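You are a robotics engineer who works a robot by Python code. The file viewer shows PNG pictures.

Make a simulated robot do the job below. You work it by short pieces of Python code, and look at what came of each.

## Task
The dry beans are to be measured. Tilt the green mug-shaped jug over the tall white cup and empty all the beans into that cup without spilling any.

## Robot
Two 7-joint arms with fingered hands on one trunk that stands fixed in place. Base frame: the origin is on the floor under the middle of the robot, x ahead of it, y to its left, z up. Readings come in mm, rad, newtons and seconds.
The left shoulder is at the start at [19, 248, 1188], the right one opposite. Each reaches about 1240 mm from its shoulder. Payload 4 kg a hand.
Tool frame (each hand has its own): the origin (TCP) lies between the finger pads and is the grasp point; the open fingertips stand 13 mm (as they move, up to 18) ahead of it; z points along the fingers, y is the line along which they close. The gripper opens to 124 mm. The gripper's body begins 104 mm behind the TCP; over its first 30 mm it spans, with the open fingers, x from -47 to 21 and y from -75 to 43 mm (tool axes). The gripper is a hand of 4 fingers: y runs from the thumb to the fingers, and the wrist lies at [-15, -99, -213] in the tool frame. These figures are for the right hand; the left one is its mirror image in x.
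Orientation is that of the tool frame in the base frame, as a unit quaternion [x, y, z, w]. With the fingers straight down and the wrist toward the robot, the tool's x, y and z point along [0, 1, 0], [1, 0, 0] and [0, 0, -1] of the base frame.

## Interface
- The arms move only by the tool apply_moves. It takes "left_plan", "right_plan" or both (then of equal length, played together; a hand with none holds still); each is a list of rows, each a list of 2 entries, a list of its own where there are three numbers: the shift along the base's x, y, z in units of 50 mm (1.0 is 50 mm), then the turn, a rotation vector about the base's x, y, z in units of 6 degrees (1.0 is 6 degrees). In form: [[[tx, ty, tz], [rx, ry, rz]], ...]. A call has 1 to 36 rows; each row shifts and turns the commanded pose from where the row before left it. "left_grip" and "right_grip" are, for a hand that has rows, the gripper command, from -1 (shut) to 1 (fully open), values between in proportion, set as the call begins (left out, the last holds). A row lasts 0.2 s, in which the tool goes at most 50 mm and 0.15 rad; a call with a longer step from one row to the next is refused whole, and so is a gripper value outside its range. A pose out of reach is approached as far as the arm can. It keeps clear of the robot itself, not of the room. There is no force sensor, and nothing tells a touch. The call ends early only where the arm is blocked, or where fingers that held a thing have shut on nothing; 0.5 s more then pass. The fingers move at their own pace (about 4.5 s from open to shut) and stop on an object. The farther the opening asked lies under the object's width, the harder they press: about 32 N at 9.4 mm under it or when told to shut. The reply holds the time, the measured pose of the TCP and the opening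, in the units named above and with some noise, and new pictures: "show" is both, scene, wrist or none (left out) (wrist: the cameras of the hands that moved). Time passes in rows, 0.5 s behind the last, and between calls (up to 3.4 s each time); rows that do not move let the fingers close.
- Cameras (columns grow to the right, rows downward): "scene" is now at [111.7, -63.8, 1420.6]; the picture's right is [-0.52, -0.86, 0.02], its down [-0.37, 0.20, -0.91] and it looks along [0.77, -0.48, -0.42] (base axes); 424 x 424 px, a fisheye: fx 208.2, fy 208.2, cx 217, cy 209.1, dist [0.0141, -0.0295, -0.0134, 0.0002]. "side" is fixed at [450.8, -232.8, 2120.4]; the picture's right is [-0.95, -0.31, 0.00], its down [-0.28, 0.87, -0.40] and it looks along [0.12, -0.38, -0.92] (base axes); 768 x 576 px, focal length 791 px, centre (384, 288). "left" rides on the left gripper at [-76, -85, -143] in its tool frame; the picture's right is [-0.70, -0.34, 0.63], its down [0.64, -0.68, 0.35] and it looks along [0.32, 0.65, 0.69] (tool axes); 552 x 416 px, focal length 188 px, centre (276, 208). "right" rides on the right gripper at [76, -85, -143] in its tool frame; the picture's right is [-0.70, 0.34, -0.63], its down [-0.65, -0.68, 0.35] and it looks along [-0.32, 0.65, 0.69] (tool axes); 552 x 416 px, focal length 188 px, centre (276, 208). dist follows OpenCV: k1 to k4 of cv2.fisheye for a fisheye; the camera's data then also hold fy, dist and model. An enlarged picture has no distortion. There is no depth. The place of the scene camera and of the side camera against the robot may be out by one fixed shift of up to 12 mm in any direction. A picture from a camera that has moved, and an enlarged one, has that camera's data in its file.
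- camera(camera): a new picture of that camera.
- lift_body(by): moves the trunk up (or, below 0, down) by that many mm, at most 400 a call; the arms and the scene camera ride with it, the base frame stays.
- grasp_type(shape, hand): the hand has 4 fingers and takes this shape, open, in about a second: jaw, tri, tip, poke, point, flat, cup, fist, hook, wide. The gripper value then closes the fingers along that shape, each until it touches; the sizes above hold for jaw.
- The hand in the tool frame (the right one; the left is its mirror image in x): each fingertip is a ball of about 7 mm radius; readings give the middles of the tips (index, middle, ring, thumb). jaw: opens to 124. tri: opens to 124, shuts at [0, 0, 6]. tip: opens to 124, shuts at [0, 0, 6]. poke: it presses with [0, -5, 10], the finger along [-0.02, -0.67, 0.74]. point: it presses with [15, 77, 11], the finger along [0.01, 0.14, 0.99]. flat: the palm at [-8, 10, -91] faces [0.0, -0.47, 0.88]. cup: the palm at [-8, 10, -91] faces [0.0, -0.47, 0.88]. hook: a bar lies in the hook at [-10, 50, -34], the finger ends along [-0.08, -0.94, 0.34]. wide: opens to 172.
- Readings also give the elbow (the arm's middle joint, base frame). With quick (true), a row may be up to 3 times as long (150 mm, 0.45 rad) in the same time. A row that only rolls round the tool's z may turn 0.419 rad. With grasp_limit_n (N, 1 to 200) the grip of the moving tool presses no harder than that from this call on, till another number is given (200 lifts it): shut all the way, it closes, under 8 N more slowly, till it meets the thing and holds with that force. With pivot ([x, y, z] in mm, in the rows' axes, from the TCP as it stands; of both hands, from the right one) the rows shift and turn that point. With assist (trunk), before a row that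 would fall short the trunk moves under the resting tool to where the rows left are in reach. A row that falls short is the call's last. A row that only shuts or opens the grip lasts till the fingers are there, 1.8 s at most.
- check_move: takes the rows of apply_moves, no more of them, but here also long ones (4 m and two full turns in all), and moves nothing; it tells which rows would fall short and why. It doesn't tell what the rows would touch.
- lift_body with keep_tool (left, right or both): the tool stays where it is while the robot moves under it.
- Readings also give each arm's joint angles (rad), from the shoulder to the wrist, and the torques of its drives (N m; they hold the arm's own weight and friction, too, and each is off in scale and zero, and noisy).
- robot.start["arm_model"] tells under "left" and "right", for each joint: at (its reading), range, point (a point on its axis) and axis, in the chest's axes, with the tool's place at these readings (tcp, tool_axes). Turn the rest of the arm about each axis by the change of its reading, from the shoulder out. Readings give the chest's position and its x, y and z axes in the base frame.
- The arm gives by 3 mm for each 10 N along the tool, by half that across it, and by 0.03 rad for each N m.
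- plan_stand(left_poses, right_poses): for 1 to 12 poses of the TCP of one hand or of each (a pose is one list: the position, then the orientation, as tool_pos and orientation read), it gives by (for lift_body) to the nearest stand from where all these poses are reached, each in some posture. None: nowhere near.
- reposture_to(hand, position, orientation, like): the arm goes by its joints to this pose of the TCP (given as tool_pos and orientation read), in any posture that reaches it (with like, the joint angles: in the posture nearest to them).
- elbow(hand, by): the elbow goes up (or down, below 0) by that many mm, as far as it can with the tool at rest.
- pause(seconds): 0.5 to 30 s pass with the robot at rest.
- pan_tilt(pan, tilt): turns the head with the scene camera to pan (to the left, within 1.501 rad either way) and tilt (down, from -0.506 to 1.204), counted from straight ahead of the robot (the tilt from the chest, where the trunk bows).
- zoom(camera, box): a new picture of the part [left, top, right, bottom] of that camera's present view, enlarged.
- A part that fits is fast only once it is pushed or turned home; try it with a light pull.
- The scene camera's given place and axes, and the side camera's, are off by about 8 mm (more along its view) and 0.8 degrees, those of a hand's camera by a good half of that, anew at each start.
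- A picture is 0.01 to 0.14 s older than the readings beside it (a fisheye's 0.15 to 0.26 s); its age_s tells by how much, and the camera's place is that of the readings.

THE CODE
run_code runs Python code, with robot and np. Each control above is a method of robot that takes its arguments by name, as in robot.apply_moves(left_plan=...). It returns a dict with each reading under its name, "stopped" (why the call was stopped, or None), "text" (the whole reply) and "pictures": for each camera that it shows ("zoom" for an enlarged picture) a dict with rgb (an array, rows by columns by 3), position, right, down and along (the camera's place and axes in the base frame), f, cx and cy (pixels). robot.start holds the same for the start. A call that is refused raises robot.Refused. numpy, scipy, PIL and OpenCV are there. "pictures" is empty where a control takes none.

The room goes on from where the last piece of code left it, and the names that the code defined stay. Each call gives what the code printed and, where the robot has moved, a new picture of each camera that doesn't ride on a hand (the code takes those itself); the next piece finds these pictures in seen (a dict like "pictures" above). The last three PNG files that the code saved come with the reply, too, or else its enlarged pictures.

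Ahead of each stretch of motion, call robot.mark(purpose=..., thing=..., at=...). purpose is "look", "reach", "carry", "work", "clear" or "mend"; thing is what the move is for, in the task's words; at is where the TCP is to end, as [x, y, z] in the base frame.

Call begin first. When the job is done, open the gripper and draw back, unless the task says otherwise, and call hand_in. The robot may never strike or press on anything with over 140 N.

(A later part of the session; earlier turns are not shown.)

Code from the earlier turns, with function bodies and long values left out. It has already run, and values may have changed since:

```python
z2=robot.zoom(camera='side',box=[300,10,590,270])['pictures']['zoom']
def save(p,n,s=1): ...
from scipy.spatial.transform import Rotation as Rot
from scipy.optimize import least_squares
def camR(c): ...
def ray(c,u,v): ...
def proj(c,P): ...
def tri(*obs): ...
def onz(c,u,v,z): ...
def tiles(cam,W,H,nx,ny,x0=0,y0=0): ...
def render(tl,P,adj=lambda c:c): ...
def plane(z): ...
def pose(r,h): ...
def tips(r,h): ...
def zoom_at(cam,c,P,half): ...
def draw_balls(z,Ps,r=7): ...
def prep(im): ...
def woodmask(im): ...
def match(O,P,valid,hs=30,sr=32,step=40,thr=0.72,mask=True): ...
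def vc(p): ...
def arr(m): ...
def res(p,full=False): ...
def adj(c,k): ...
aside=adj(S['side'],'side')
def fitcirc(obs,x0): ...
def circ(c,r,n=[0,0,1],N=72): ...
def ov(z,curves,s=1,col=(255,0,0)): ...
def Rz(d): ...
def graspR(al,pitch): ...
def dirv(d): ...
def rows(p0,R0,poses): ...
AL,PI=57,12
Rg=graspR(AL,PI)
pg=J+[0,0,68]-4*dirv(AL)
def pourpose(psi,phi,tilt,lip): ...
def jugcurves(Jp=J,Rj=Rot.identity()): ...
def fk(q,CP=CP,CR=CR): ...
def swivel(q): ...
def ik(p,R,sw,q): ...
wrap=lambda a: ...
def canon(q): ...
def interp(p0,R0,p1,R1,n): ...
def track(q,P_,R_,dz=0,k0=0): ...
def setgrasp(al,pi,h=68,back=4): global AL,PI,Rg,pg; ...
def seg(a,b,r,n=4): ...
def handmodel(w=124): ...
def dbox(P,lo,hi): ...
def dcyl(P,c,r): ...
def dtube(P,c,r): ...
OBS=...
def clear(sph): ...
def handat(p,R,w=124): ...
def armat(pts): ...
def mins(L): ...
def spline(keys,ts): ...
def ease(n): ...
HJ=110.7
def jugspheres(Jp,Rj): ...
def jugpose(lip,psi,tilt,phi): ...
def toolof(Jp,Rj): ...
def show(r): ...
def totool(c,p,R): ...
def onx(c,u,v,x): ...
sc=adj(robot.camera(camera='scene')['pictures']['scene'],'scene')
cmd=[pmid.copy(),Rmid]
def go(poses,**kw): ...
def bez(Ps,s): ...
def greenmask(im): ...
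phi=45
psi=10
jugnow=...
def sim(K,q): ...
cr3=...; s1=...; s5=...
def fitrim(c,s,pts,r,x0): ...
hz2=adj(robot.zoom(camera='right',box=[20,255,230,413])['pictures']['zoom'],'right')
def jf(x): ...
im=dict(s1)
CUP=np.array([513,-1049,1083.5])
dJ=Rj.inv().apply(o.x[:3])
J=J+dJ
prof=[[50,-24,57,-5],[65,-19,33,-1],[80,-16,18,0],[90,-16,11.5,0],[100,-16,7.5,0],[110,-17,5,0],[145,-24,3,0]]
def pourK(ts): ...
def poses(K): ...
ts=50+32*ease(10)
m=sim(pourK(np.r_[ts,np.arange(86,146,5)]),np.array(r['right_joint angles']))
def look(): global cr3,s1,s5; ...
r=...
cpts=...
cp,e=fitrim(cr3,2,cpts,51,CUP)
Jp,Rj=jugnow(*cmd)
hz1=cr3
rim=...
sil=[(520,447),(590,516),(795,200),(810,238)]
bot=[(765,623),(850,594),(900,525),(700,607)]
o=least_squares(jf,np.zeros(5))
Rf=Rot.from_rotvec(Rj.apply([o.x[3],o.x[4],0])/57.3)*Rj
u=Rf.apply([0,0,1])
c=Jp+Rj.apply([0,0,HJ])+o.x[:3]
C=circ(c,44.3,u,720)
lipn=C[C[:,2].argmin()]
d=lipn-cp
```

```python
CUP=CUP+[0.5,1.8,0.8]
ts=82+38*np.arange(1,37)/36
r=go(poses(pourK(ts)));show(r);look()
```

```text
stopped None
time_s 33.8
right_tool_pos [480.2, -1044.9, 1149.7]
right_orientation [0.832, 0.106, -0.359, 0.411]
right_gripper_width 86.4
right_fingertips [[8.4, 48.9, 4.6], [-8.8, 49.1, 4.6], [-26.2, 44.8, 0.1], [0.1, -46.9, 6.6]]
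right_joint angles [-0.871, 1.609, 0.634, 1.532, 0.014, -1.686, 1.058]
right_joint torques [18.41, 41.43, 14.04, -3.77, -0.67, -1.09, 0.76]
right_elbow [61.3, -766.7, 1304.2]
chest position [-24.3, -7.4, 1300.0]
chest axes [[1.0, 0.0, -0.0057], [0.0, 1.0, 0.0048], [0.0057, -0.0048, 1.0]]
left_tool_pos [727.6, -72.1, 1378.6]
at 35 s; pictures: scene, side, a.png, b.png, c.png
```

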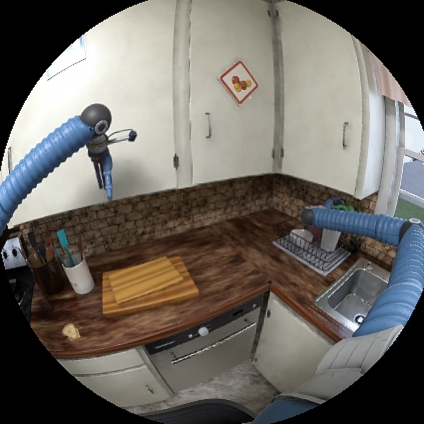

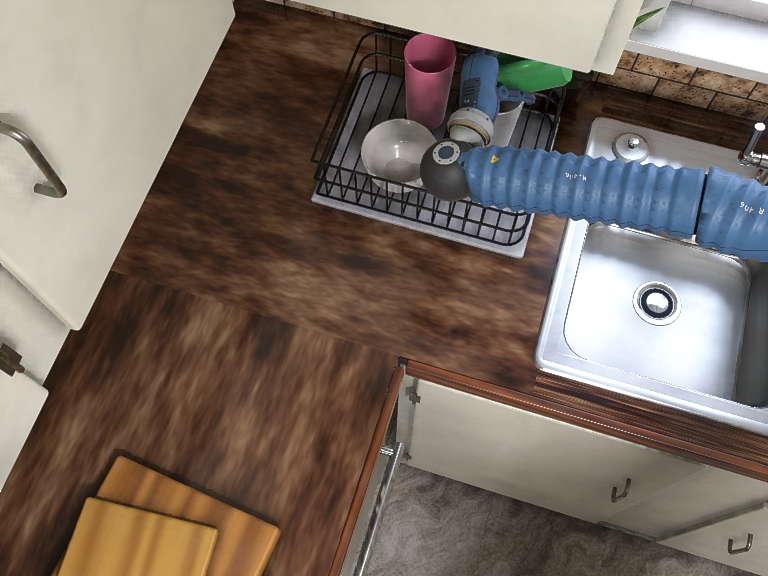

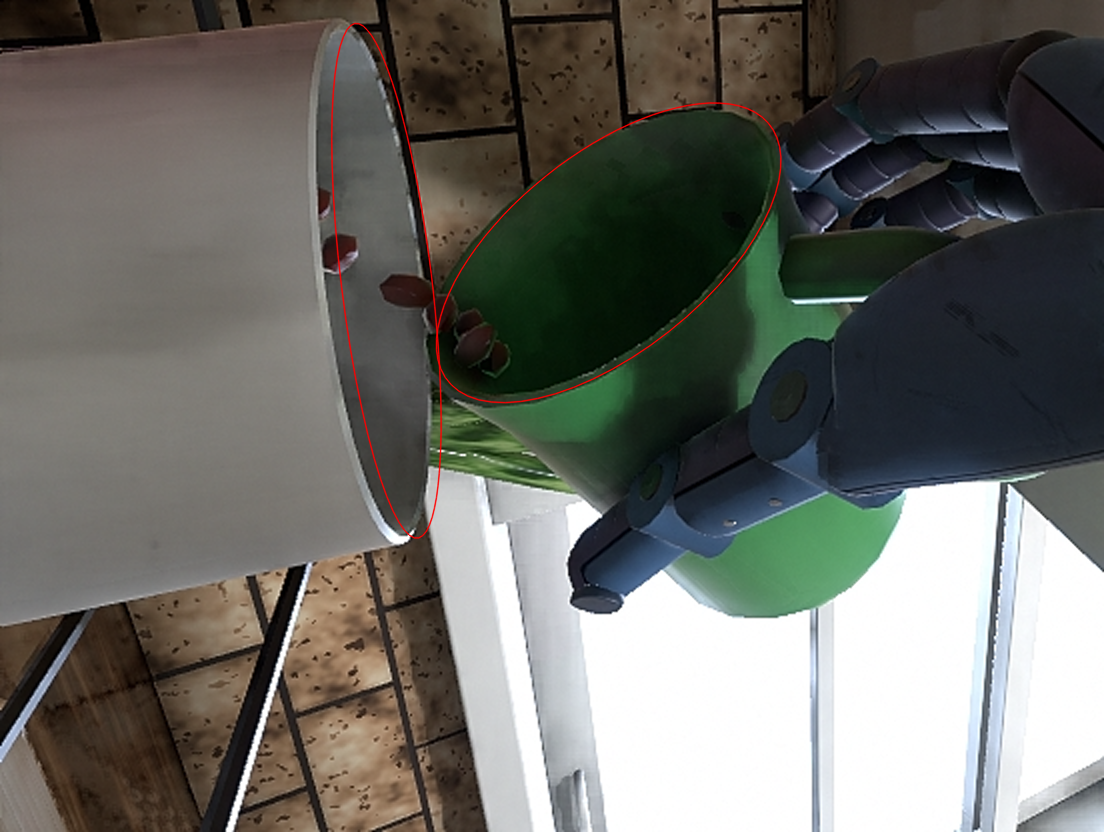

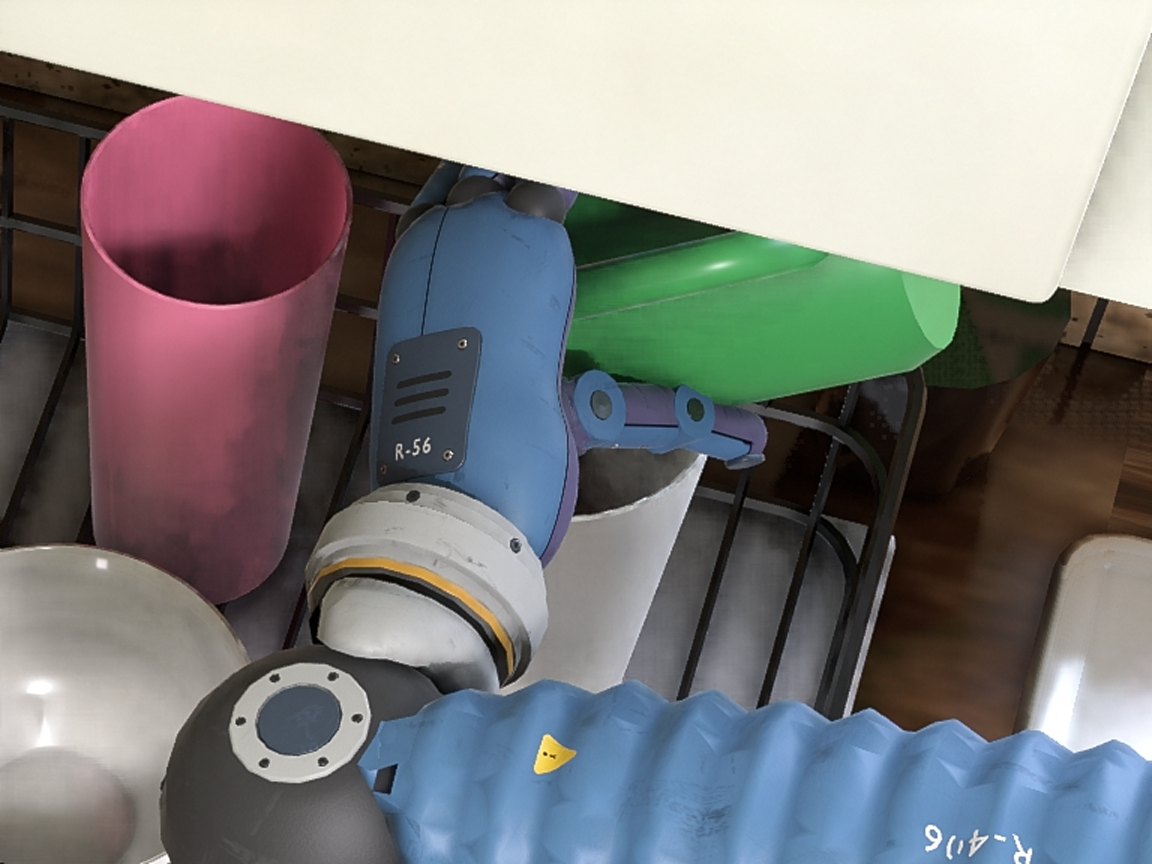

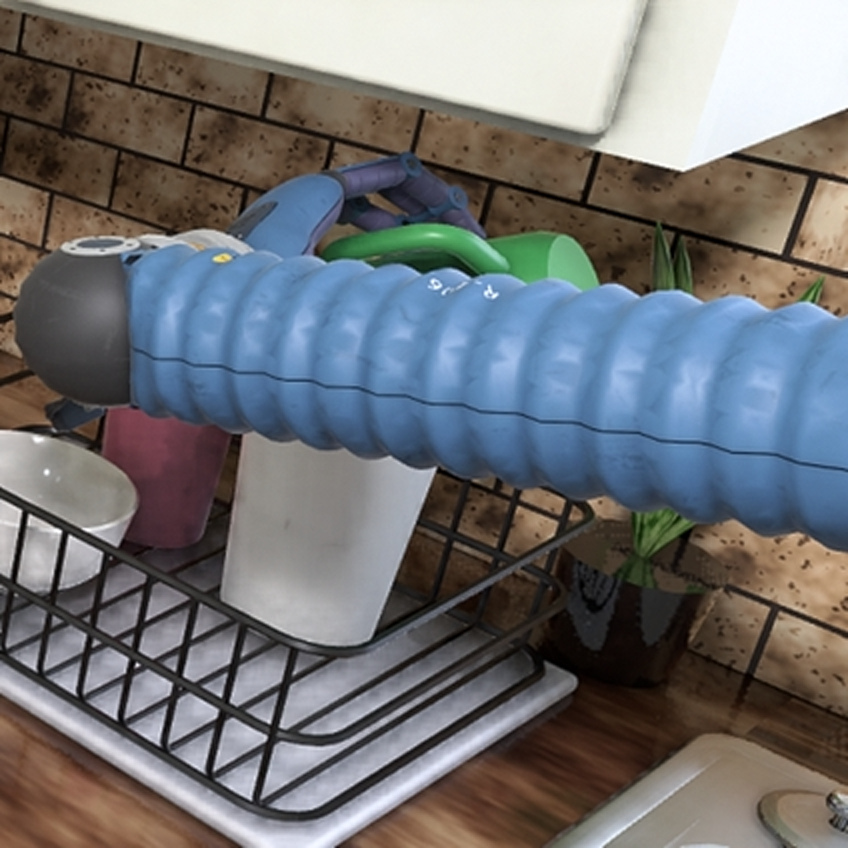

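```python
k120=pourK([120])[0]
kend=np.array([*(CUP-22*dirv(2)+[0,0,12]),1,140])
K3=np.array([k120+(kend-k120)*s for s in np.arange(1,15)/14]+[kend]*5)
m=sim(K3[:14],np.array(r['right_joint angles']));print(m)
if min(m.values())>=12:
    r=go(poses(K3));show(r);look()
```

```text
1 121 [  483. -1044.  1150.] 2 0.027 [  76. -766. 1316.] {'cabR': 47, 'rack': 34, 'cup': 21}
2 123 [  484. -1044.  1151.] 2 0.027 [  83. -765. 1320.] {'cabR': 47, 'rack': 32, 'cup': 22}
3 124 [  486. -1043.  1152.] 2 0.027 [  89. -764. 1324.] {'cabR': 48, 'rack': 30, 'cup': 22}
4 126 [  487. -1043.  1153.] 2 0.027 [  95. -762. 1328.] {'cabR': 48, 'rack': 29, 'cup': 23}
5 127 [  488. -1042.  1153.] 2 0.027 [ 102. -761. 1331.] {'cabR': 49, 'rack': 27, 'cup': 23}
6 129 [  490. -1042.  1154.] 2 0.027 [ 108. -760. 1335.] {'cabR': 49, 'rack': 25, 'cup': 23}
7 130 [  491. -1041.  1155.] 2 0.027 [ 115. -758. 1338.] {'rack': 24, 'cup': 23}
8 131 [  492. -1041.  1155.] 2 0.027 [ 121. -757. 1341.] {'rack': 22, 'cup': 24}
9 133 [  494. -1041.  1156.] 2 0.027 [ 127. -755. 1344.] {'rack': 21, 'cup': 24}
10 134 [  495. -1041.  1156.] 1 0.027 [ 134. -753. 1346.] {'rack': 19, 'cup': 24, 'bowl': 49}
11 136 [  497. -1040.  1157.] 1 0.027 [ 140. -751. 1349.] {'rack': 18, 'cup': 24, 'bowl': 47}
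12 137 [  498. -1040.  1157.] 1 0.027 [ 146. -750. 1351.] {'rack': 17, 'cup': 25, 'bowl': 45}
13 139 [  499. -1040.  1158.] 1 0.027 [ 152. -748. 1353.] {'rack': 15, 'cup': 25, 'bowl': 43}
14 140 [  501. -1040.  1158.] 1 0.027 [ 158. -746. 1355.] {'rack': 14, 'cup': 25, 'bowl': 41}
{'cabF': 243, 'hdlF': 333, 'cabR': 47, 'hdlR': 118, 'counter': 130, 'rack': 14, 'pink': 56, 'cup': 21, 'plant': 62, 'board': 467, 'tap': 50, 'bowl': 41}
stopped None
time_s 38.7
right_tool_pos [499.1, -1039.2, 1158.0]
right_orientation [0.756, 0.106, -0.529, 0.371]
right_gripper_width 86.5
right_fingertips [[8.4, 48.9, 4.6], [-8.8, 49.1, 4.6], [-26.2, 44.8, 0.1], [0.1, -46.9, 6.6]]
right_joint angles [-0.878, 1.869, 0.363, 1.374, 0.265, -1.77, 0.948]
right_joint torques [23.87, 39.95, 11.58, -8.75, -0.58, -1.35, 0.78]
right_elbow [161.2, -740.6, 1379.6]
chest position [-23.3, -6.0, 1299.0]
chest axes [[1.0, 0.0001, -0.0063], [-0.0001, 1.0, 0.0047], [0.0063, -0.0047, 1.0]]
left_tool_pos [727.8, -71.9, 1378.5]
at 39 s; pictures: scene, side, a.png, b.png, c.png
```

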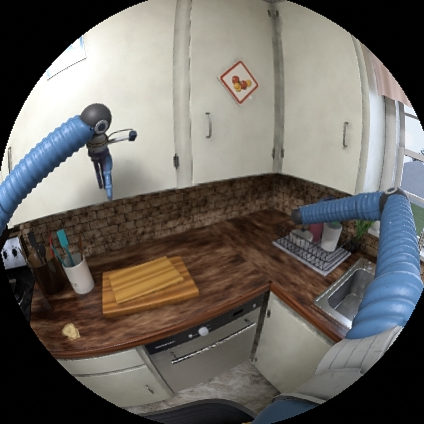

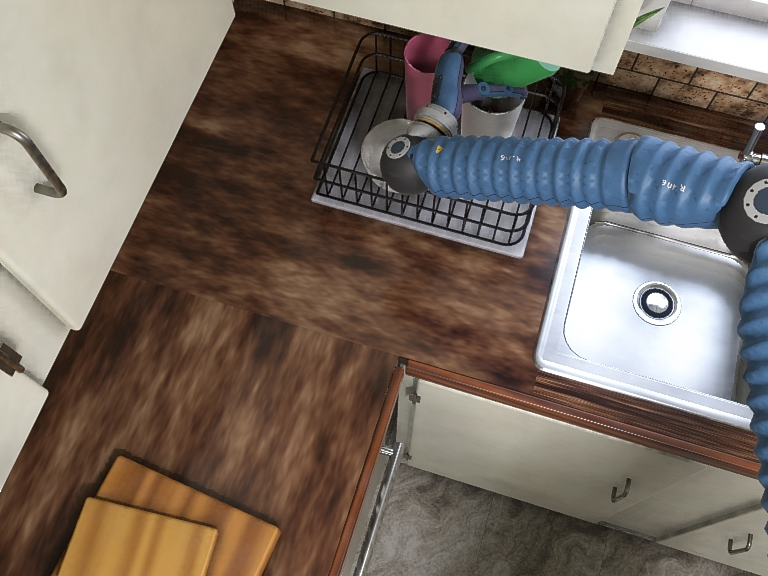

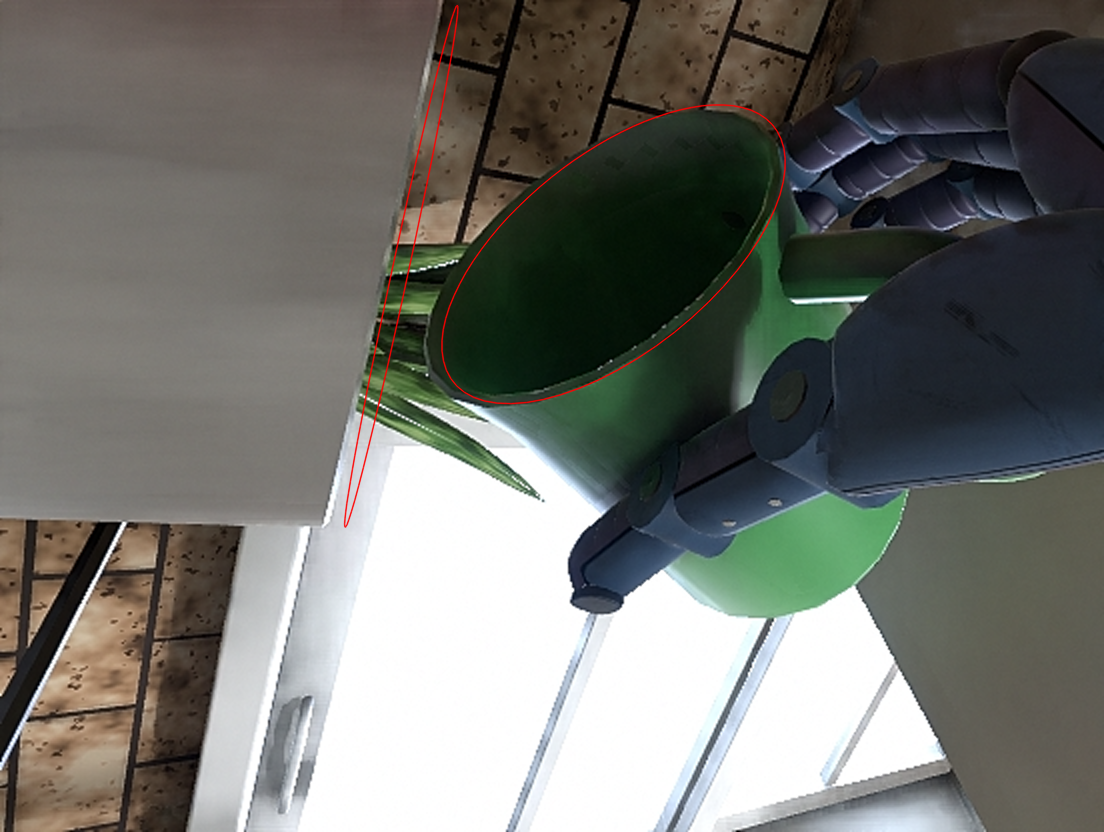

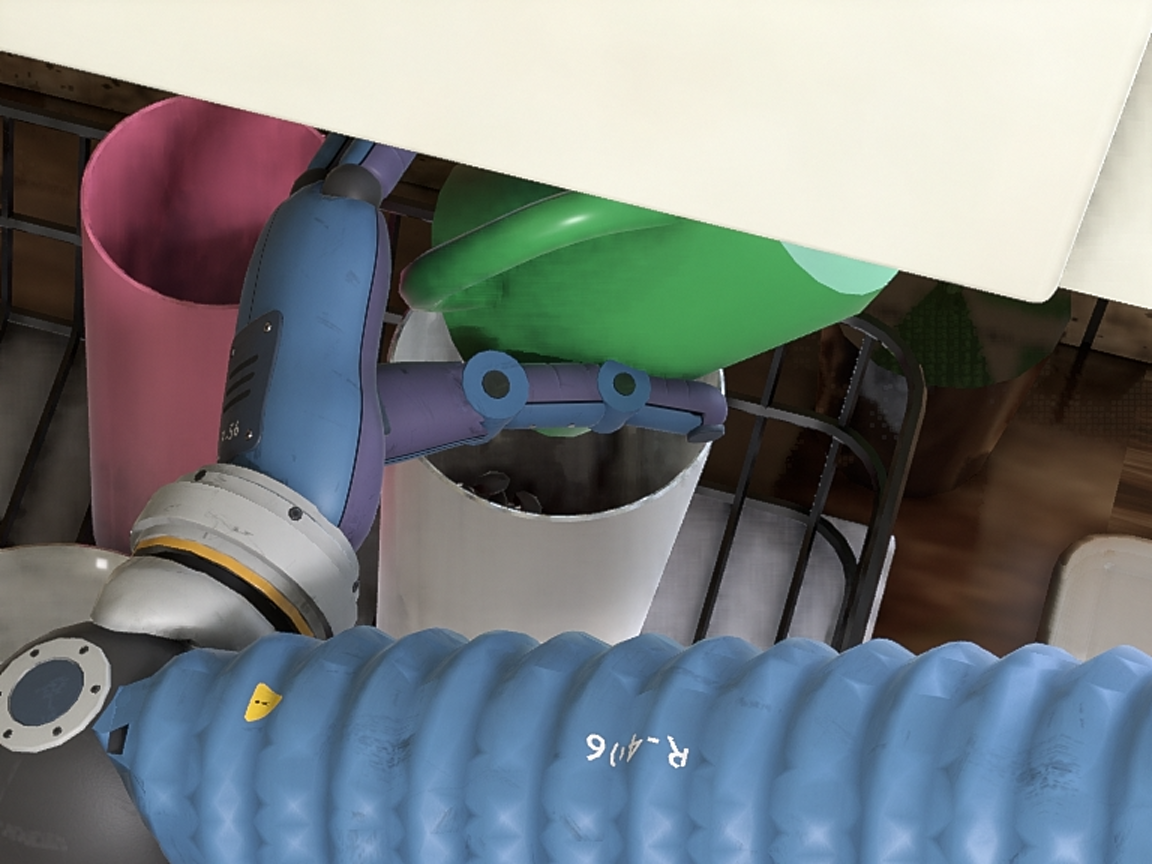

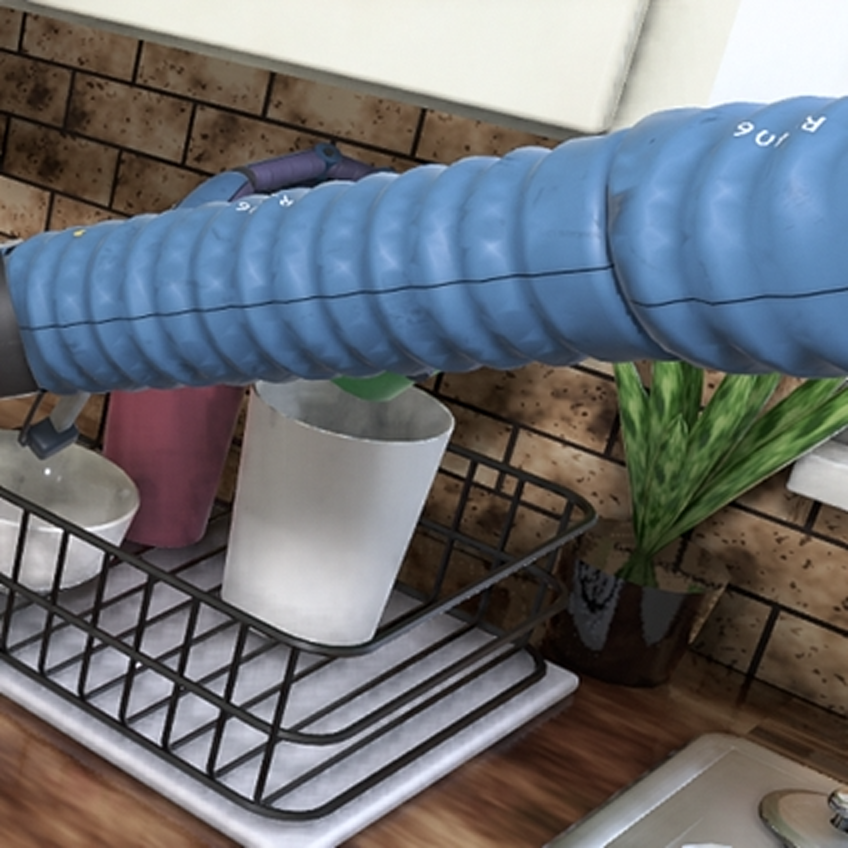

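```python
def Rjof(tx,ty,ps_): return Rot.from_rotvec(np.radians([-ty,tx,0]))*Rz(ps_-phi-AL)
def keyof(k):
    P_,R_=toolof(*jugpose(k[:3],k[3],k[4],phi));return [*P_,*(k[4]*dirv(k[3])[:2]),k[3]]
pv=np.array([690,-730,1150.]);dv=aside['position']-pv;tv=np.degrees(np.arctan2(np.hypot(*dv[:2]),dv[2]));tvv=tv*dv[:2]/np.hypot(*dv[:2]);print(tv,tvv)
up=np.array([0,0,8,0,0])
kb=[[0,*keyof(kend)],[1,*keyof(kend+[0,0,1,0.5,-3])],[4,*keyof(pourK([117])[0]+up+[0,0,4,-4,0])],[8,*keyof(pourK([86])[0]+up)],[13,*keyof(pourK([50])[0]+[0,6,3,2,0])],
    [18,468,-968,1176,21,15,30],[23,600,-825,1170,-2,25,50],[28,*pv,*tvv,66]]
KB=spline(kb,np.arange(1,29))
pend=pg+[-2.5,0.5,0]
kc=[[0,*pv,*tvv,66],[1,*(pv+[6,-(-8),-2]),*(tvv*.96),67],[7,810,-545,1070,*(tvv*.25),88],[11,*(pend+[-2,-4,25]),0,0,96],[13,*(pend+[0,0,12]),0,0,96]]
KC=spline(kc,np.arange(1,14))
def P2(K): return [(k[:3],Rjof(*k[3:])*Rg) for k in K]
def sim2(ps,q):
    prev=tuple(cmd);L=[]
    for i,(P_,R_) in enumerate(ps):
        for a,b in interp(*prev,P_,R_,3): q=track(q,a,b)
        c=clear(np.vstack([handat(P_,R_,85),armat(fk(q)[2]),jugspheres(*jugnow(P_,R_))]));L.append(c)
        print(i+1,P_.round(),round(np.linalg.norm(P_-prev[0])),round((R_*prev[1].inv()).magnitude(),3),q.round(1),fk(q)[2][3].round(),{a:int(b) for a,b in c.items() if b<45});prev=(P_,R_)
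    return mins(L)
print(sim2(P2(KB)+P2(KC),np.array(r['right_joint angles'])))
print(robot.check_move(right_plan=rows(*cmd,P2(KB)+P2(KC)[::2]))['text'])
```

```text
29.423593173742084 [-12.97   26.411]
1 [  497. -1040.  1159.] 4 0.053 [-0.9  1.9  0.4  1.4  0.3 -1.8  1. ] [ 161. -742. 1377.] {'rack': 19, 'cup': 26}
2 [  492. -1041.  1160.] 5 0.096 [-0.9  1.8  0.4  1.4  0.2 -1.7  1.1] [ 141. -749. 1370.] {'rack': 27, 'cup': 27}
3 [  486. -1042.  1161.] 7 0.129 [-0.8  1.8  0.4  1.4  0.2 -1.7  1.1] [ 112. -757. 1355.] {'cabR': 39, 'rack': 40, 'cup': 28}
4 [  479. -1044.  1161.] 7 0.133 [-0.7  1.7  0.4  1.5  0.1 -1.7  1.2] [  84. -764. 1335.] {'cabR': 33, 'cup': 30}
5 [  473. -1046.  1159.] 7 0.132 [-0.7  1.6  0.5  1.5  0.1 -1.7  1.2] [  59. -768. 1310.] {'cabR': 31, 'cup': 28, 'tap': 42}
6 [  466. -1047.  1155.] 8 0.139 [-0.6  1.5  0.5  1.6  0.  -1.7  1.3] [  34. -769. 1279.] {'cabR': 31, 'cup': 24, 'tap': 37}
7 [  459. -1049.  1152.] 8 0.14 [-0.6  1.4  0.6  1.6 -0.  -1.6  1.3] [  11. -767. 1246.] {'cabR': 34, 'cup': 21, 'tap': 39}
8 [  453. -1050.  1150.] 7 0.135 [-0.6  1.4  0.6  1.6 -0.  -1.6  1.4] [  -9. -763. 1216.] {'cabR': 37, 'cup': 20, 'tap': 44}
9 [  447. -1051.  1150.] 6 0.131 [-0.5  1.3  0.7  1.7 -0.1 -1.6  1.4] [ -24. -756. 1189.] {'cabR': 34, 'cup': 21}
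10 [  440. -1053.  1151.] 7 0.132 [-0.5  1.2  0.7  1.7 -0.1 -1.5  1.5] [ -37. -749. 1163.] {'cabR': 31, 'cup': 24}
11 [  434. -1054.  1151.] 6 0.129 [-0.5  1.2  0.7  1.7 -0.1 -1.5  1.5] [ -47. -741. 1139.] {'cabR': 28, 'cup': 26}
12 [  430. -1055.  1152.] 4 0.123 [-0.5  1.1  0.8  1.7 -0.1 -1.5  1.6] [ -54. -732. 1118.] {'cabR': 27, 'rack': 44, 'cup': 28}
13 [  429. -1055.  1154.] 2 0.114 [-0.4  1.1  0.8  1.7 -0.1 -1.4  1.6] [ -60. -724. 1098.] {'cabR': 27, 'rack': 42, 'cup': 28}
14 [  431. -1050.  1157.] 7 0.108 [-0.4  1.1  0.8  1.8 -0.  -1.4  1.6] [ -64. -715. 1080.] {'cabR': 27, 'rack': 42, 'cup': 26}
15 [  437. -1035.  1162.] 17 0.11 [-0.4  1.   0.9  1.8 -0.  -1.3  1.7] [ -69. -705. 1063.] {'cabR': 26, 'cup': 20}
16 [  445. -1014.  1169.] 23 0.113 [-0.4  1.   0.9  1.8  0.1 -1.3  1.7] [ -74. -696. 1047.] {'cabR': 28, 'cup': 14}
17 [ 456. -991. 1174.] 26 0.113 [-0.4  0.9  0.9  1.9  0.1 -1.2  1.7] [ -78. -687. 1033.] {'cabR': 27, 'cup': 15}
18 [ 468. -968. 1176.] 26 0.107 [-0.4  0.9  0.9  1.9  0.1 -1.1  1.7] [ -82. -677. 1019.] {'cabR': 29, 'cup': 18}
19 [ 486. -943. 1176.] 31 0.106 [-0.4  0.9  0.9  1.9  0.2 -1.   1.7] [ -83. -668. 1006.] {'cabR': 34, 'counter': 33, 'cup': 26}
20 [ 513. -913. 1175.] 40 0.111 [-0.4  0.9  0.8  2.   0.1 -1.   1.7] [ -78. -661.  995.] {'cabR': 42, 'counter': 21, 'cup': 42}
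21 [ 544. -881. 1173.] 44 0.108 [-0.3  0.8  0.8  2.   0.1 -0.9  1.7] [ -67. -656.  985.] {'counter': 11}
22 [ 575. -851. 1172.] 43 0.098 [-0.3  0.8  0.7  2.   0.1 -0.8  1.8] [ -54. -652.  978.] {'counter': 4}
23 [ 600. -825. 1170.] 36 0.082 [-0.2  0.8  0.7  2.   0.1 -0.7  1.8] [ -42. -651.  974.] {'counter': 1}
24 [ 621. -803. 1168.] 31 0.071 [-0.2  0.8  0.6  1.9  0.1 -0.6  1.8] [ -32. -652.  973.] {'counter': 0}
25 [ 640. -782. 1164.] 29 0.067 [-0.2  0.9  0.6  1.9  0.1 -0.6  1.8] [ -22. -652.  973.] {'counter': 0}
26 [ 659. -763. 1160.] 27 0.062 [-0.2  0.9  0.5  1.9  0.1 -0.5  1.8] [ -13. -654.  974.] {'counter': 1}
27 [ 675. -745. 1155.] 24 0.056 [-0.1  0.9  0.5  1.9  0.1 -0.5  1.8] [  -4. -657.  977.] {'counter': 4}
28 [ 690. -730. 1150.] 22 0.05 [-0.1  0.9  0.4  1.9  0.1 -0.4  1.8] [   4. -662.  983.] {'counter': 10}
29 [ 696. -722. 1148.] 10 0.027 [-0.1  0.9  0.4  1.9  0.1 -0.4  1.8] [   8. -667.  990.] {'counter': 16}
30 [ 708. -704. 1142.] 22 0.055 [-0.1  0.9  0.3  1.9  0.1 -0.5  1.8] [  15. -676. 1002.] {'counter': 29}
31 [ 727. -677. 1132.] 35 0.084 [-0.1  1.   0.3  1.9  0.2 -0.5  1.8] [  29. -687. 1020.] {}
32 [ 749. -643. 1118.] 43 0.101 [ 0.   1.   0.1  1.8  0.3 -0.5  1.8] [  49. -698. 1040.] {}
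33 [ 772. -607. 1102.] 46 0.105 [ 0.1  1.1 -0.   1.8  0.4 -0.5  1.8] [  74. -704. 1055.] {}
34 [ 793. -573. 1086.] 43 0.096 [ 0.2  1.1 -0.1  1.8  0.5 -0.5  1.8] [  99. -704. 1064.] {}
35 [ 810. -545. 1070.] 36 0.075 [ 0.3  1.1 -0.2  1.7  0.6 -0.4  1.8] [ 120. -700. 1066.] {}
36 [ 824. -520. 1053.] 33 0.063 [ 0.4  1.1 -0.3  1.7  0.7 -0.4  1.7] [ 139. -695. 1064.] {}
37 [ 837. -495. 1034.] 34 0.061 [ 0.4  1.  -0.4  1.7  0.7 -0.4  1.7] [ 157. -687. 1061.] {}
38 [ 847. -475. 1016.] 29 0.046 [ 0.5  1.  -0.5  1.6  0.8 -0.4  1.6] [ 171. -680. 1058.] {'counter': 33}
39 [ 852. -465. 1003.] 17 0.018 [ 0.5  1.  -0.5  1.6  0.8 -0.3  1.6] [ 178. -675. 1053.] {'counter': 21}
40 [ 854. -463.  995.] 9 0.0 [ 0.5  1.  -0.5  1.6  0.8 -0.3  1.6] [ 179. -672. 1048.] {'counter': 13}
41 [ 854. -461.  990.] 5 0.0 [ 0.5  1.  -0.5  1.6  0.8 -0.3  1.6] [ 179. -670. 1045.] {'counter': 8}
{'cabF': 138, 'hdlF': 214, 'cabR': 26, 'hdlR': 78, 'counter': 0, 'rack': 19, 'pink': 61, 'cup': 14, 'plant': 51, 'board': 70, 'tap': 37, 'bowl': 47}
every row is in reach
right fingertips at the last pose, as now bent (base frame): [[896.0, -486.0, 996.0], [893.0, -491.0, 980.0], [883.0, -496.0, 966.0], [821.0, -427.0, 988.0]]
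at 39 s; pictures: scene, side
```

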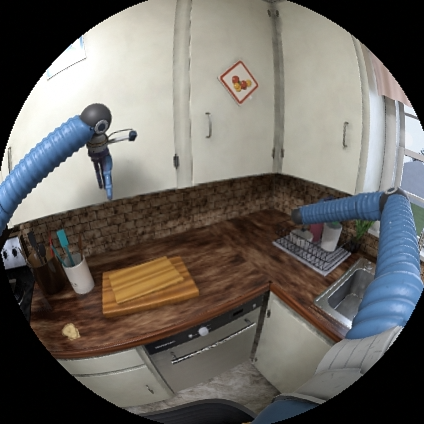

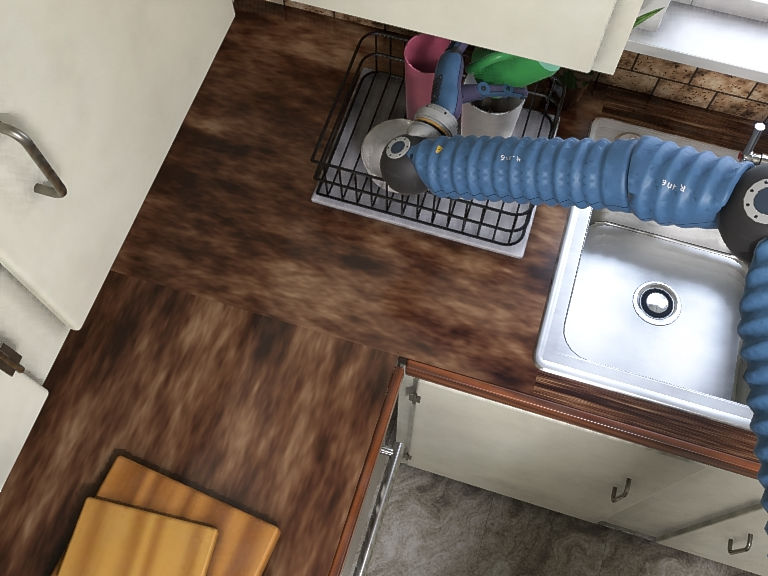

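```python
robot.mark(purpose='carry',thing='green mug-shaped jug back to its place',at=[float(v) for v in pend.round()])
r=go(P2(KB)[:13]);show(r)
hz2=adj(robot.zoom(camera='right',box=[10,235,250,416])['pictures']['zoom'],'right')
def gam(im,g=0.6): return (255*(im/255.)**g).astype(np.uint8)
save(gam(hz2['rgb']),'a.png',2)
```

```text
stopped None
time_s 41.7
right_tool_pos [428.7, -1054.9, 1152.5]
right_orientation [0.925, -0.094, 0.194, 0.312]
right_gripper_width 86.5
right_fingertips [[8.4, 48.9, 4.6], [-8.8, 49.1, 4.6], [-26.2, 44.8, 0.1], [-0.5, -46.0, 8.8]]
right_joint angles [-0.431, 1.08, 0.822, 1.754, -0.07, -1.433, 1.58]
right_joint torques [9.74, 56.95, 12.39, 4.58, -0.55, -0.12, 0.81]
right_elbow [-61.1, -718.2, 1090.9]
chest position [-25.6, -6.1, 1299.9]
chest axes [[1.0, 0.0002, -0.0047], [-0.0002, 1.0, 0.0047], [0.0047, -0.0047, 1.0]]
left_tool_pos [727.3, -72.0, 1379.1]
at 42 s; pictures: scene, side, a.png
```

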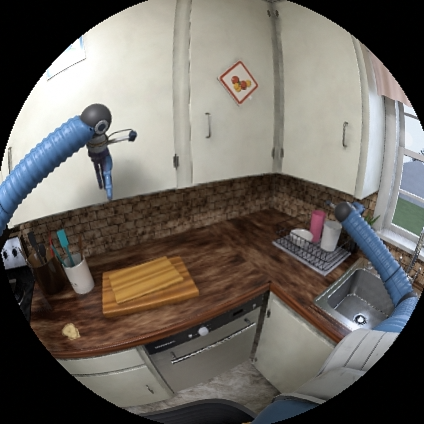

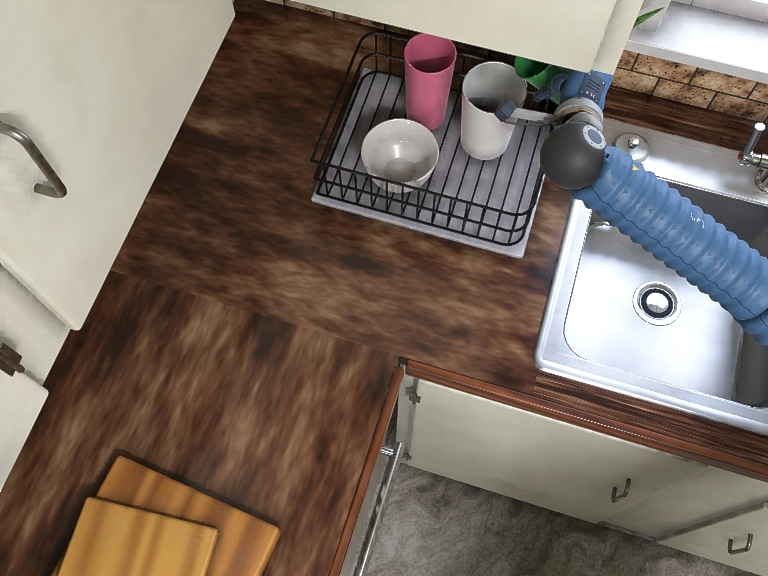

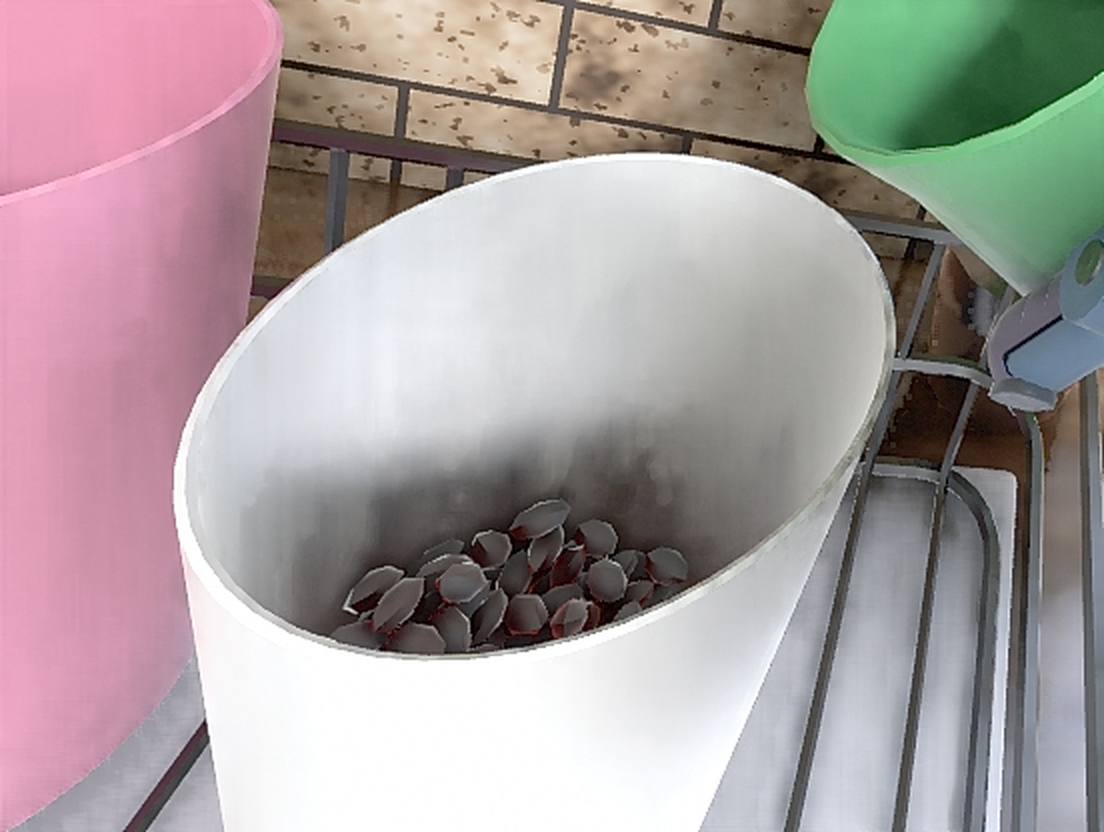

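```python
pv=np.array([740,-690,1185.]);dv=aside['position']-pv;tv=np.degrees(np.arctan2(np.hypot(*dv[:2]),dv[2]));tvv=(tv-2)*dv[:2]/np.hypot(*dv[:2]);print(tv,tvv)
kb2=[[0,*KB[12]],[1,*(KB[12]+[0.5,4,3,-3,1,1.5])],[6,470,-972,1176,19,10,30],[10,590,-855,1192,0,11,48],[14,700,-740,1192,-13,20,62],[17,*pv,*tvv,70]]
KB2=spline(kb2,np.arange(1,18))
kc=[[0,*pv,*tvv,70],[1,*(pv+[5,8,-3]),*(tvv*.96),71],[7,825,-530,1080,*(tvv*.25),89],[11,*(pend+[-2,-4,25]),0,0,96],[13,*(pend+[0,0,12]),0,0,96]]
KC=spline(kc,np.arange(1,14))
print(sim2(P2(KB2)+P2(KC),np.array(r['right_joint angles'])))
```

```text
29.859748212999836 [-15.087  23.421]
1 [  429. -1051.  1157.] 5 0.056 [-0.4  1.1  0.8  1.8 -0.1 -1.4  1.6] [ -62. -716. 1082.] {'cabR': 26, 'rack': 43, 'cup': 29}
2 [  432. -1043.  1160.] 10 0.082 [-0.4  1.   0.9  1.8 -0.  -1.4  1.6] [ -64. -710. 1069.] {'cabR': 23, 'cup': 26}
3 [  438. -1029.  1164.] 15 0.104 [-0.4  1.   0.9  1.8  0.  -1.3  1.6] [ -66. -702. 1055.] {'cabR': 22, 'cup': 19}
4 [  447. -1012.  1168.] 20 0.116 [-0.4  1.   0.9  1.8  0.1 -1.3  1.6] [ -67. -693. 1039.] {'cabR': 25, 'cup': 12}
5 [ 458. -993. 1172.] 23 0.118 [-0.3  0.9  0.9  1.9  0.1 -1.2  1.6] [ -67. -683. 1024.] {'cabR': 27, 'cup': 11}
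6 [ 470. -972. 1176.] 24 0.112 [-0.3  0.9  0.9  1.9  0.2 -1.2  1.7] [ -66. -674. 1010.] {'cabR': 29, 'counter': 37, 'cup': 16}
7 [ 491. -947. 1181.] 32 0.11 [-0.3  0.9  0.9  1.9  0.2 -1.1  1.7] [ -62. -669. 1001.] {'cabR': 30, 'counter': 27, 'cup': 27}
8 [ 522. -918. 1186.] 44 0.114 [-0.3  0.9  0.9  1.9  0.3 -1.   1.7] [ -51. -666.  995.] {'cabR': 32, 'counter': 22}
9 [ 558. -886. 1190.] 48 0.111 [-0.2  0.9  0.8  1.9  0.3 -1.   1.7] [ -37. -665.  991.] {'cabR': 40, 'counter': 17}
10 [ 590. -855. 1192.] 45 0.1 [-0.2  0.9  0.7  1.9  0.3 -0.9  1.7] [ -23. -663.  986.] {'counter': 13}
11 [ 620. -825. 1192.] 43 0.095 [-0.1  0.9  0.6  1.9  0.3 -0.8  1.8] [  -8. -658.  979.] {'counter': 6}
12 [ 651. -793. 1192.] 44 0.1 [-0.1  0.9  0.6  1.9  0.2 -0.7  1.8] [  10. -652.  971.] {'counter': -1}
13 [ 678. -764. 1192.] 40 0.093 [-0.   0.8  0.5  1.9  0.2 -0.6  1.7] [  28. -648.  966.] {'counter': -6}
14 [ 700. -740. 1192.] 33 0.073 [-0.   0.8  0.4  1.9  0.2 -0.6  1.7] [  41. -649.  968.] {'counter': -4}
15 [ 717. -720. 1191.] 26 0.059 [ 0.   0.9  0.4  1.9  0.2 -0.5  1.7] [  50. -653.  975.] {'counter': 1}
16 [ 730. -703. 1188.] 22 0.053 [ 0.   0.9  0.3  1.8  0.2 -0.5  1.7] [  57. -658.  983.] {'counter': 9}
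17 [ 740. -690. 1185.] 17 0.046 [ 0.1  0.9  0.3  1.8  0.2 -0.5  1.7] [  61. -665.  992.] {'counter': 19}
18 [ 745. -682. 1182.] 10 0.026 [ 0.1  0.9  0.3  1.8  0.2 -0.5  1.7] [  64. -669.  998.] {'counter': 24}
19 [ 754. -666. 1174.] 20 0.051 [ 0.1  0.9  0.2  1.8  0.3 -0.5  1.7] [  69. -675. 1007.] {'counter': 34}
20 [ 768. -642. 1160.] 31 0.077 [ 0.1  1.   0.1  1.8  0.3 -0.5  1.7] [  79. -682. 1019.] {}
21 [ 783. -612. 1141.] 38 0.091 [ 0.2  1.   0.   1.8  0.4 -0.5  1.7] [  92. -687. 1031.] {}
22 [ 799. -582. 1121.] 40 0.094 [ 0.2  1.  -0.1  1.8  0.5 -0.5  1.7] [ 109. -689. 1040.] {}
23 [ 814. -553. 1100.] 38 0.086 [ 0.3  1.  -0.2  1.7  0.6 -0.5  1.7] [ 126. -687. 1044.] {}
24 [ 825. -530. 1080.] 32 0.067 [ 0.3  1.  -0.2  1.7  0.6 -0.5  1.7] [ 139. -684. 1045.] {}
25 [ 834. -510. 1059.] 30 0.058 [ 0.4  1.  -0.3  1.7  0.7 -0.5  1.6] [ 151. -679. 1044.] {}
26 [ 842. -490. 1037.] 31 0.056 [ 0.4  1.  -0.4  1.7  0.8 -0.4  1.6] [ 162. -674. 1042.] {}
27 [ 849. -474. 1017.] 27 0.042 [ 0.4  1.  -0.4  1.6  0.8 -0.4  1.5] [ 172. -669. 1039.] {'counter': 35}
28 [ 852. -465. 1003.] 16 0.017 [ 0.5  1.  -0.4  1.6  0.9 -0.4  1.5] [ 176. -665. 1035.] {'counter': 21}
29 [ 854. -463.  995.] 9 0.0 [ 0.5  0.9 -0.4  1.6  0.8 -0.4  1.5] [ 177. -661. 1030.] {'counter': 13}
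30 [ 854. -461.  990.] 5 0.0 [ 0.4  0.9 -0.4  1.6  0.8 -0.4  1.5] [ 178. -660. 1028.] {'counter': 8}
{'cabF': 89, 'hdlF': 164, 'cabR': 22, 'hdlR': 69, 'counter': -6, 'rack': 43, 'pink': 96, 'cup': 11, 'plant': 54, 'board': 70, 'tap': 65, 'bowl': 109}
at 42 s; pictures: none, as the robot has not moved
```

```python
r=robot.elbow(hand='right',by=80);show(r)
pv=np.array([720,-700,1140.]);dv=aside['position']-pv;tv=np.degrees(np.arctan2(np.hypot(*dv[:2]),dv[2]));tvv=(tv-1)*dv[:2]/np.hypot(*dv[:2])
kb2=[[0,*KB[12]],[1,*(KB[12]+[0,6,3,-3,1,1.5])],[3,432,-1022,1166,36,13,18],[6,462,-968,1177,20,15,30],[10,575,-850,1172,1,22,48],[14,680,-742,1153,-11,24,63],[17,*pv,*tvv,69]]
KB2=spline(kb2,np.arange(1,18))
kc=[[0,*pv,*tvv,69],[1,*(pv+[5,8,-3]),*(tvv*.96),70],[7,820,-535,1062,*(tvv*.25),89],[11,*(pend+[-2,-4,25]),0,0,96],[13,*(pend+[0,0,12]),0,0,96]]
KC=spline(kc,np.arange(1,14))
print(sim2(P2(KB2)+P2(KC),np.array(r['right_joint angles'])))
print(robot.check_move(right_plan=rows(*cmd,P2(KB2)+P2(KC)))['text'])
```

```text
stopped None
time_s 42.9
right_tool_pos [426.8, -1055.0, 1152.5]
right_orientation [0.925, -0.092, 0.194, 0.313]
right_gripper_width 86.5
right_fingertips [[8.4, 48.9, 4.6], [-8.8, 49.1, 4.6], [-26.2, 44.8, 0.1], [-0.5, -46.0, 8.8]]
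right_joint angles [-0.756, 1.192, 0.96, 1.754, 0.049, -1.435, 1.77]
right_joint torques [8.56, 45.87, 14.25, 1.84, -0.55, -0.21, 0.77]
right_elbow [-90.3, -741.3, 1168.2]
chest position [-25.5, -6.0, 1298.1]
chest axes [[1.0, 0.0001, -0.0049], [-0.0001, 1.0, 0.0047], [0.0049, -0.0047, 1.0]]
left_tool_pos [727.5, -72.0, 1378.5]
1 [  429. -1049.  1157.] 7 0.056 [-0.7  1.2  1.   1.8  0.1 -1.4  1.8] [ -92. -740. 1161.] {'cabR': 26, 'rack': 43, 'cup': 29}
2 [  430. -1038.  1161.] 13 0.083 [-0.7  1.1  1.   1.8  0.1 -1.4  1.8] [-102. -734. 1146.] {'cabR': 26, 'cup': 28}
3 [  432. -1022.  1166.] 16 0.097 [-0.7  1.1  1.   1.8  0.1 -1.3  1.9] [-113. -726. 1130.] {'cabR': 29, 'cup': 25}
4 [  438. -1006.  1171.] 18 0.103 [-0.7  1.1  1.   1.9  0.1 -1.2  1.9] [-121. -718. 1116.] {'cabR': 27, 'cup': 20}
5 [ 448. -988. 1175.] 21 0.112 [-0.7  1.   1.   1.9  0.1 -1.2  1.9] [-127. -711. 1104.] {'cabR': 27, 'cup': 20}
6 [ 462. -968. 1177.] 25 0.11 [-0.7  1.   1.   1.9  0.2 -1.1  1.9] [-131. -705. 1092.] {'cabR': 29, 'cup': 21}
7 [ 483. -942. 1177.] 33 0.11 [-0.7  1.   1.   1.9  0.2 -1.   1.9] [-131. -700. 1083.] {'cabR': 34, 'cup': 27}
8 [ 512. -912. 1175.] 42 0.113 [-0.6  1.   0.9  2.   0.1 -0.9  2. ] [-124. -699. 1075.] {'cabR': 42, 'cup': 43}
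9 [ 545. -880. 1174.] 46 0.109 [-0.6  1.   0.8  2.   0.1 -0.8  2. ] [-111. -700. 1070.] {}
10 [ 575. -850. 1172.] 43 0.096 [-0.5  1.   0.8  2.   0.  -0.7  2.1] [ -96. -701. 1065.] {}
11 [ 603. -821. 1169.] 41 0.088 [-0.5  1.   0.7  1.9  0.  -0.7  2.1] [ -79. -703. 1061.] {}
12 [ 632. -791. 1164.] 42 0.085 [-0.4  1.   0.6  1.9 -0.  -0.6  2.1] [ -59. -703. 1056.] {}
13 [ 659. -764. 1158.] 38 0.074 [-0.3  1.   0.5  1.9 -0.1 -0.5  2.2] [ -39. -703. 1050.] {}
14 [ 680. -742. 1153.] 31 0.057 [-0.3  1.   0.4  1.9 -0.1 -0.5  2.2] [ -21. -702. 1046.] {}
15 [ 696. -725. 1149.] 24 0.044 [-0.2  1.   0.4  1.9 -0.1 -0.5  2.2] [  -7. -701. 1043.] {}
16 [ 710. -711. 1144.] 20 0.037 [-0.2  1.   0.3  1.9 -0.1 -0.4  2.2] [   5. -700. 1041.] {}
17 [ 720. -700. 1140.] 15 0.026 [-0.1  1.   0.3  1.8 -0.1 -0.4  2.2] [  13. -701. 1041.] {}
18 [ 725. -692. 1137.] 10 0.026 [-0.1  1.1  0.2  1.8 -0.1 -0.4  2.2] [  17. -705. 1049.] {}
19 [ 735. -676. 1130.] 20 0.052 [-0.1  1.1  0.2  1.8 -0.1 -0.4  2.2] [  26. -712. 1064.] {}
20 [ 751. -651. 1120.] 31 0.078 [-0.   1.1  0.1  1.8 -0.  -0.4  2.2] [  42. -721. 1083.] {}
21 [ 770. -621. 1107.] 38 0.093 [ 0.1  1.2 -0.1  1.8  0.1 -0.4  2.2] [  65. -727. 1101.] {}
22 [ 789. -589. 1092.] 40 0.096 [ 0.2  1.2 -0.2  1.8  0.2 -0.4  2.2] [  90. -728. 1112.] {}
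23 [ 807. -559. 1076.] 38 0.088 [ 0.4  1.2 -0.4  1.7  0.3 -0.4  2.1] [ 114. -725. 1116.] {}
24 [ 820. -535. 1062.] 31 0.068 [ 0.4  1.2 -0.5  1.7  0.4 -0.4  2.1] [ 134. -720. 1116.] {}
25 [ 831. -513. 1047.] 29 0.058 [ 0.5  1.1 -0.6  1.7  0.5 -0.3  2. ] [ 150. -715. 1114.] {}
26 [ 840. -492. 1030.] 29 0.056 [ 0.6  1.1 -0.7  1.6  0.6 -0.3  2. ] [ 166. -708. 1111.] {}
27 [ 848. -474. 1015.] 24 0.042 [ 0.6  1.1 -0.7  1.6  0.6 -0.3  1.9] [ 179. -702. 1108.] {'counter': 32}
28 [ 852. -465. 1003.] 15 0.017 [ 0.6  1.1 -0.8  1.6  0.6 -0.3  1.9] [ 186. -698. 1103.] {'counter': 21}
29 [ 854. -463.  995.] 8 0.0 [ 0.6  1.1 -0.8  1.6  0.6 -0.3  1.9] [ 187. -694. 1097.] {'counter': 13}
30 [ 854. -461.  990.] 5 0.0 [ 0.6  1.1 -0.7  1.6  0.6 -0.3  1.9] [ 188. -692. 1093.] {'counter': 8}
{'cabF': 134, 'hdlF': 212, 'cabR': 26, 'hdlR': 82, 'counter': 8, 'rack': 43, 'pink': 100, 'cup': 20, 'plant': 56, 'board': 70, 'tap': 46, 'bowl': 97}
every row is in reach
right fingertips at the last pose, as now bent (base frame): [[896.0, -486.0, 996.0], [893.0, -490.0, 980.0], [883.0, -496.0, 966.0], [822.0, -426.0, 987.0]]
at 43 s; pictures: scene, side
```

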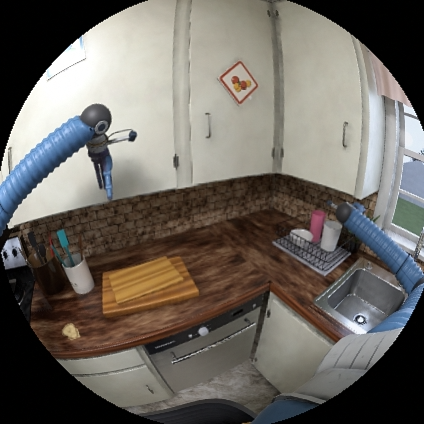

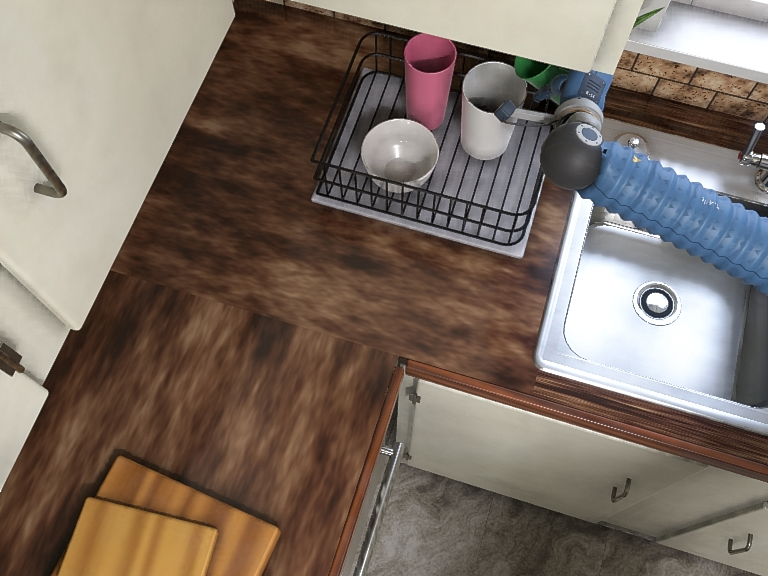

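```python
r=go(P2(KB2));show(r);pc,Rc=pose(r,'right')
s1=adj(zoom_at('side',aside,pc,70),'side');save(gam(s1['rgb'],.7),'a.png',1.3)
s2=adj(robot.zoom(camera='side',box=[300,10,590,270])['pictures']['zoom'],'side');save(np.hstack([gam(z2['rgb'],.8),gam(s2['rgb'],.8)]),'b.png',1.2)
hz1=adj(robot.zoom(camera='right',box=[170,180,370,331])['pictures']['zoom'],'right');Jp,Rj=jugnow(pc,Rc)
save(ov(hz1,jugcurves(Jp,Rj),2),'c.png')
```

```text
stopped None
time_s 46.8
right_tool_pos [718.4, -698.3, 1138.3]
right_orientation [0.735, 0.296, 0.605, 0.068]
right_gripper_width 86.4
right_fingertips [[8.4, 48.9, 4.6], [-8.8, 49.1, 4.6], [-26.2, 44.8, 0.1], [-0.5, -46.0, 8.8]]
right_joint angles [-0.141, 1.04, 0.279, 1.869, -0.129, -0.442, 2.169]
right_joint torques [16.34, 49.86, 13.39, 5.95, 0.06, -0.03, 0.8]
right_elbow [8.8, -702.9, 1044.8]
chest position [-23.8, -5.6, 1297.7]
chest axes [[1.0, 0.0, -0.0057], [0.0, 1.0, 0.0039], [0.0057, -0.0039, 1.0]]
left_tool_pos [727.6, -72.1, 1378.6]
at 47 s; pictures: scene, side, a.png, b.png, c.png
```

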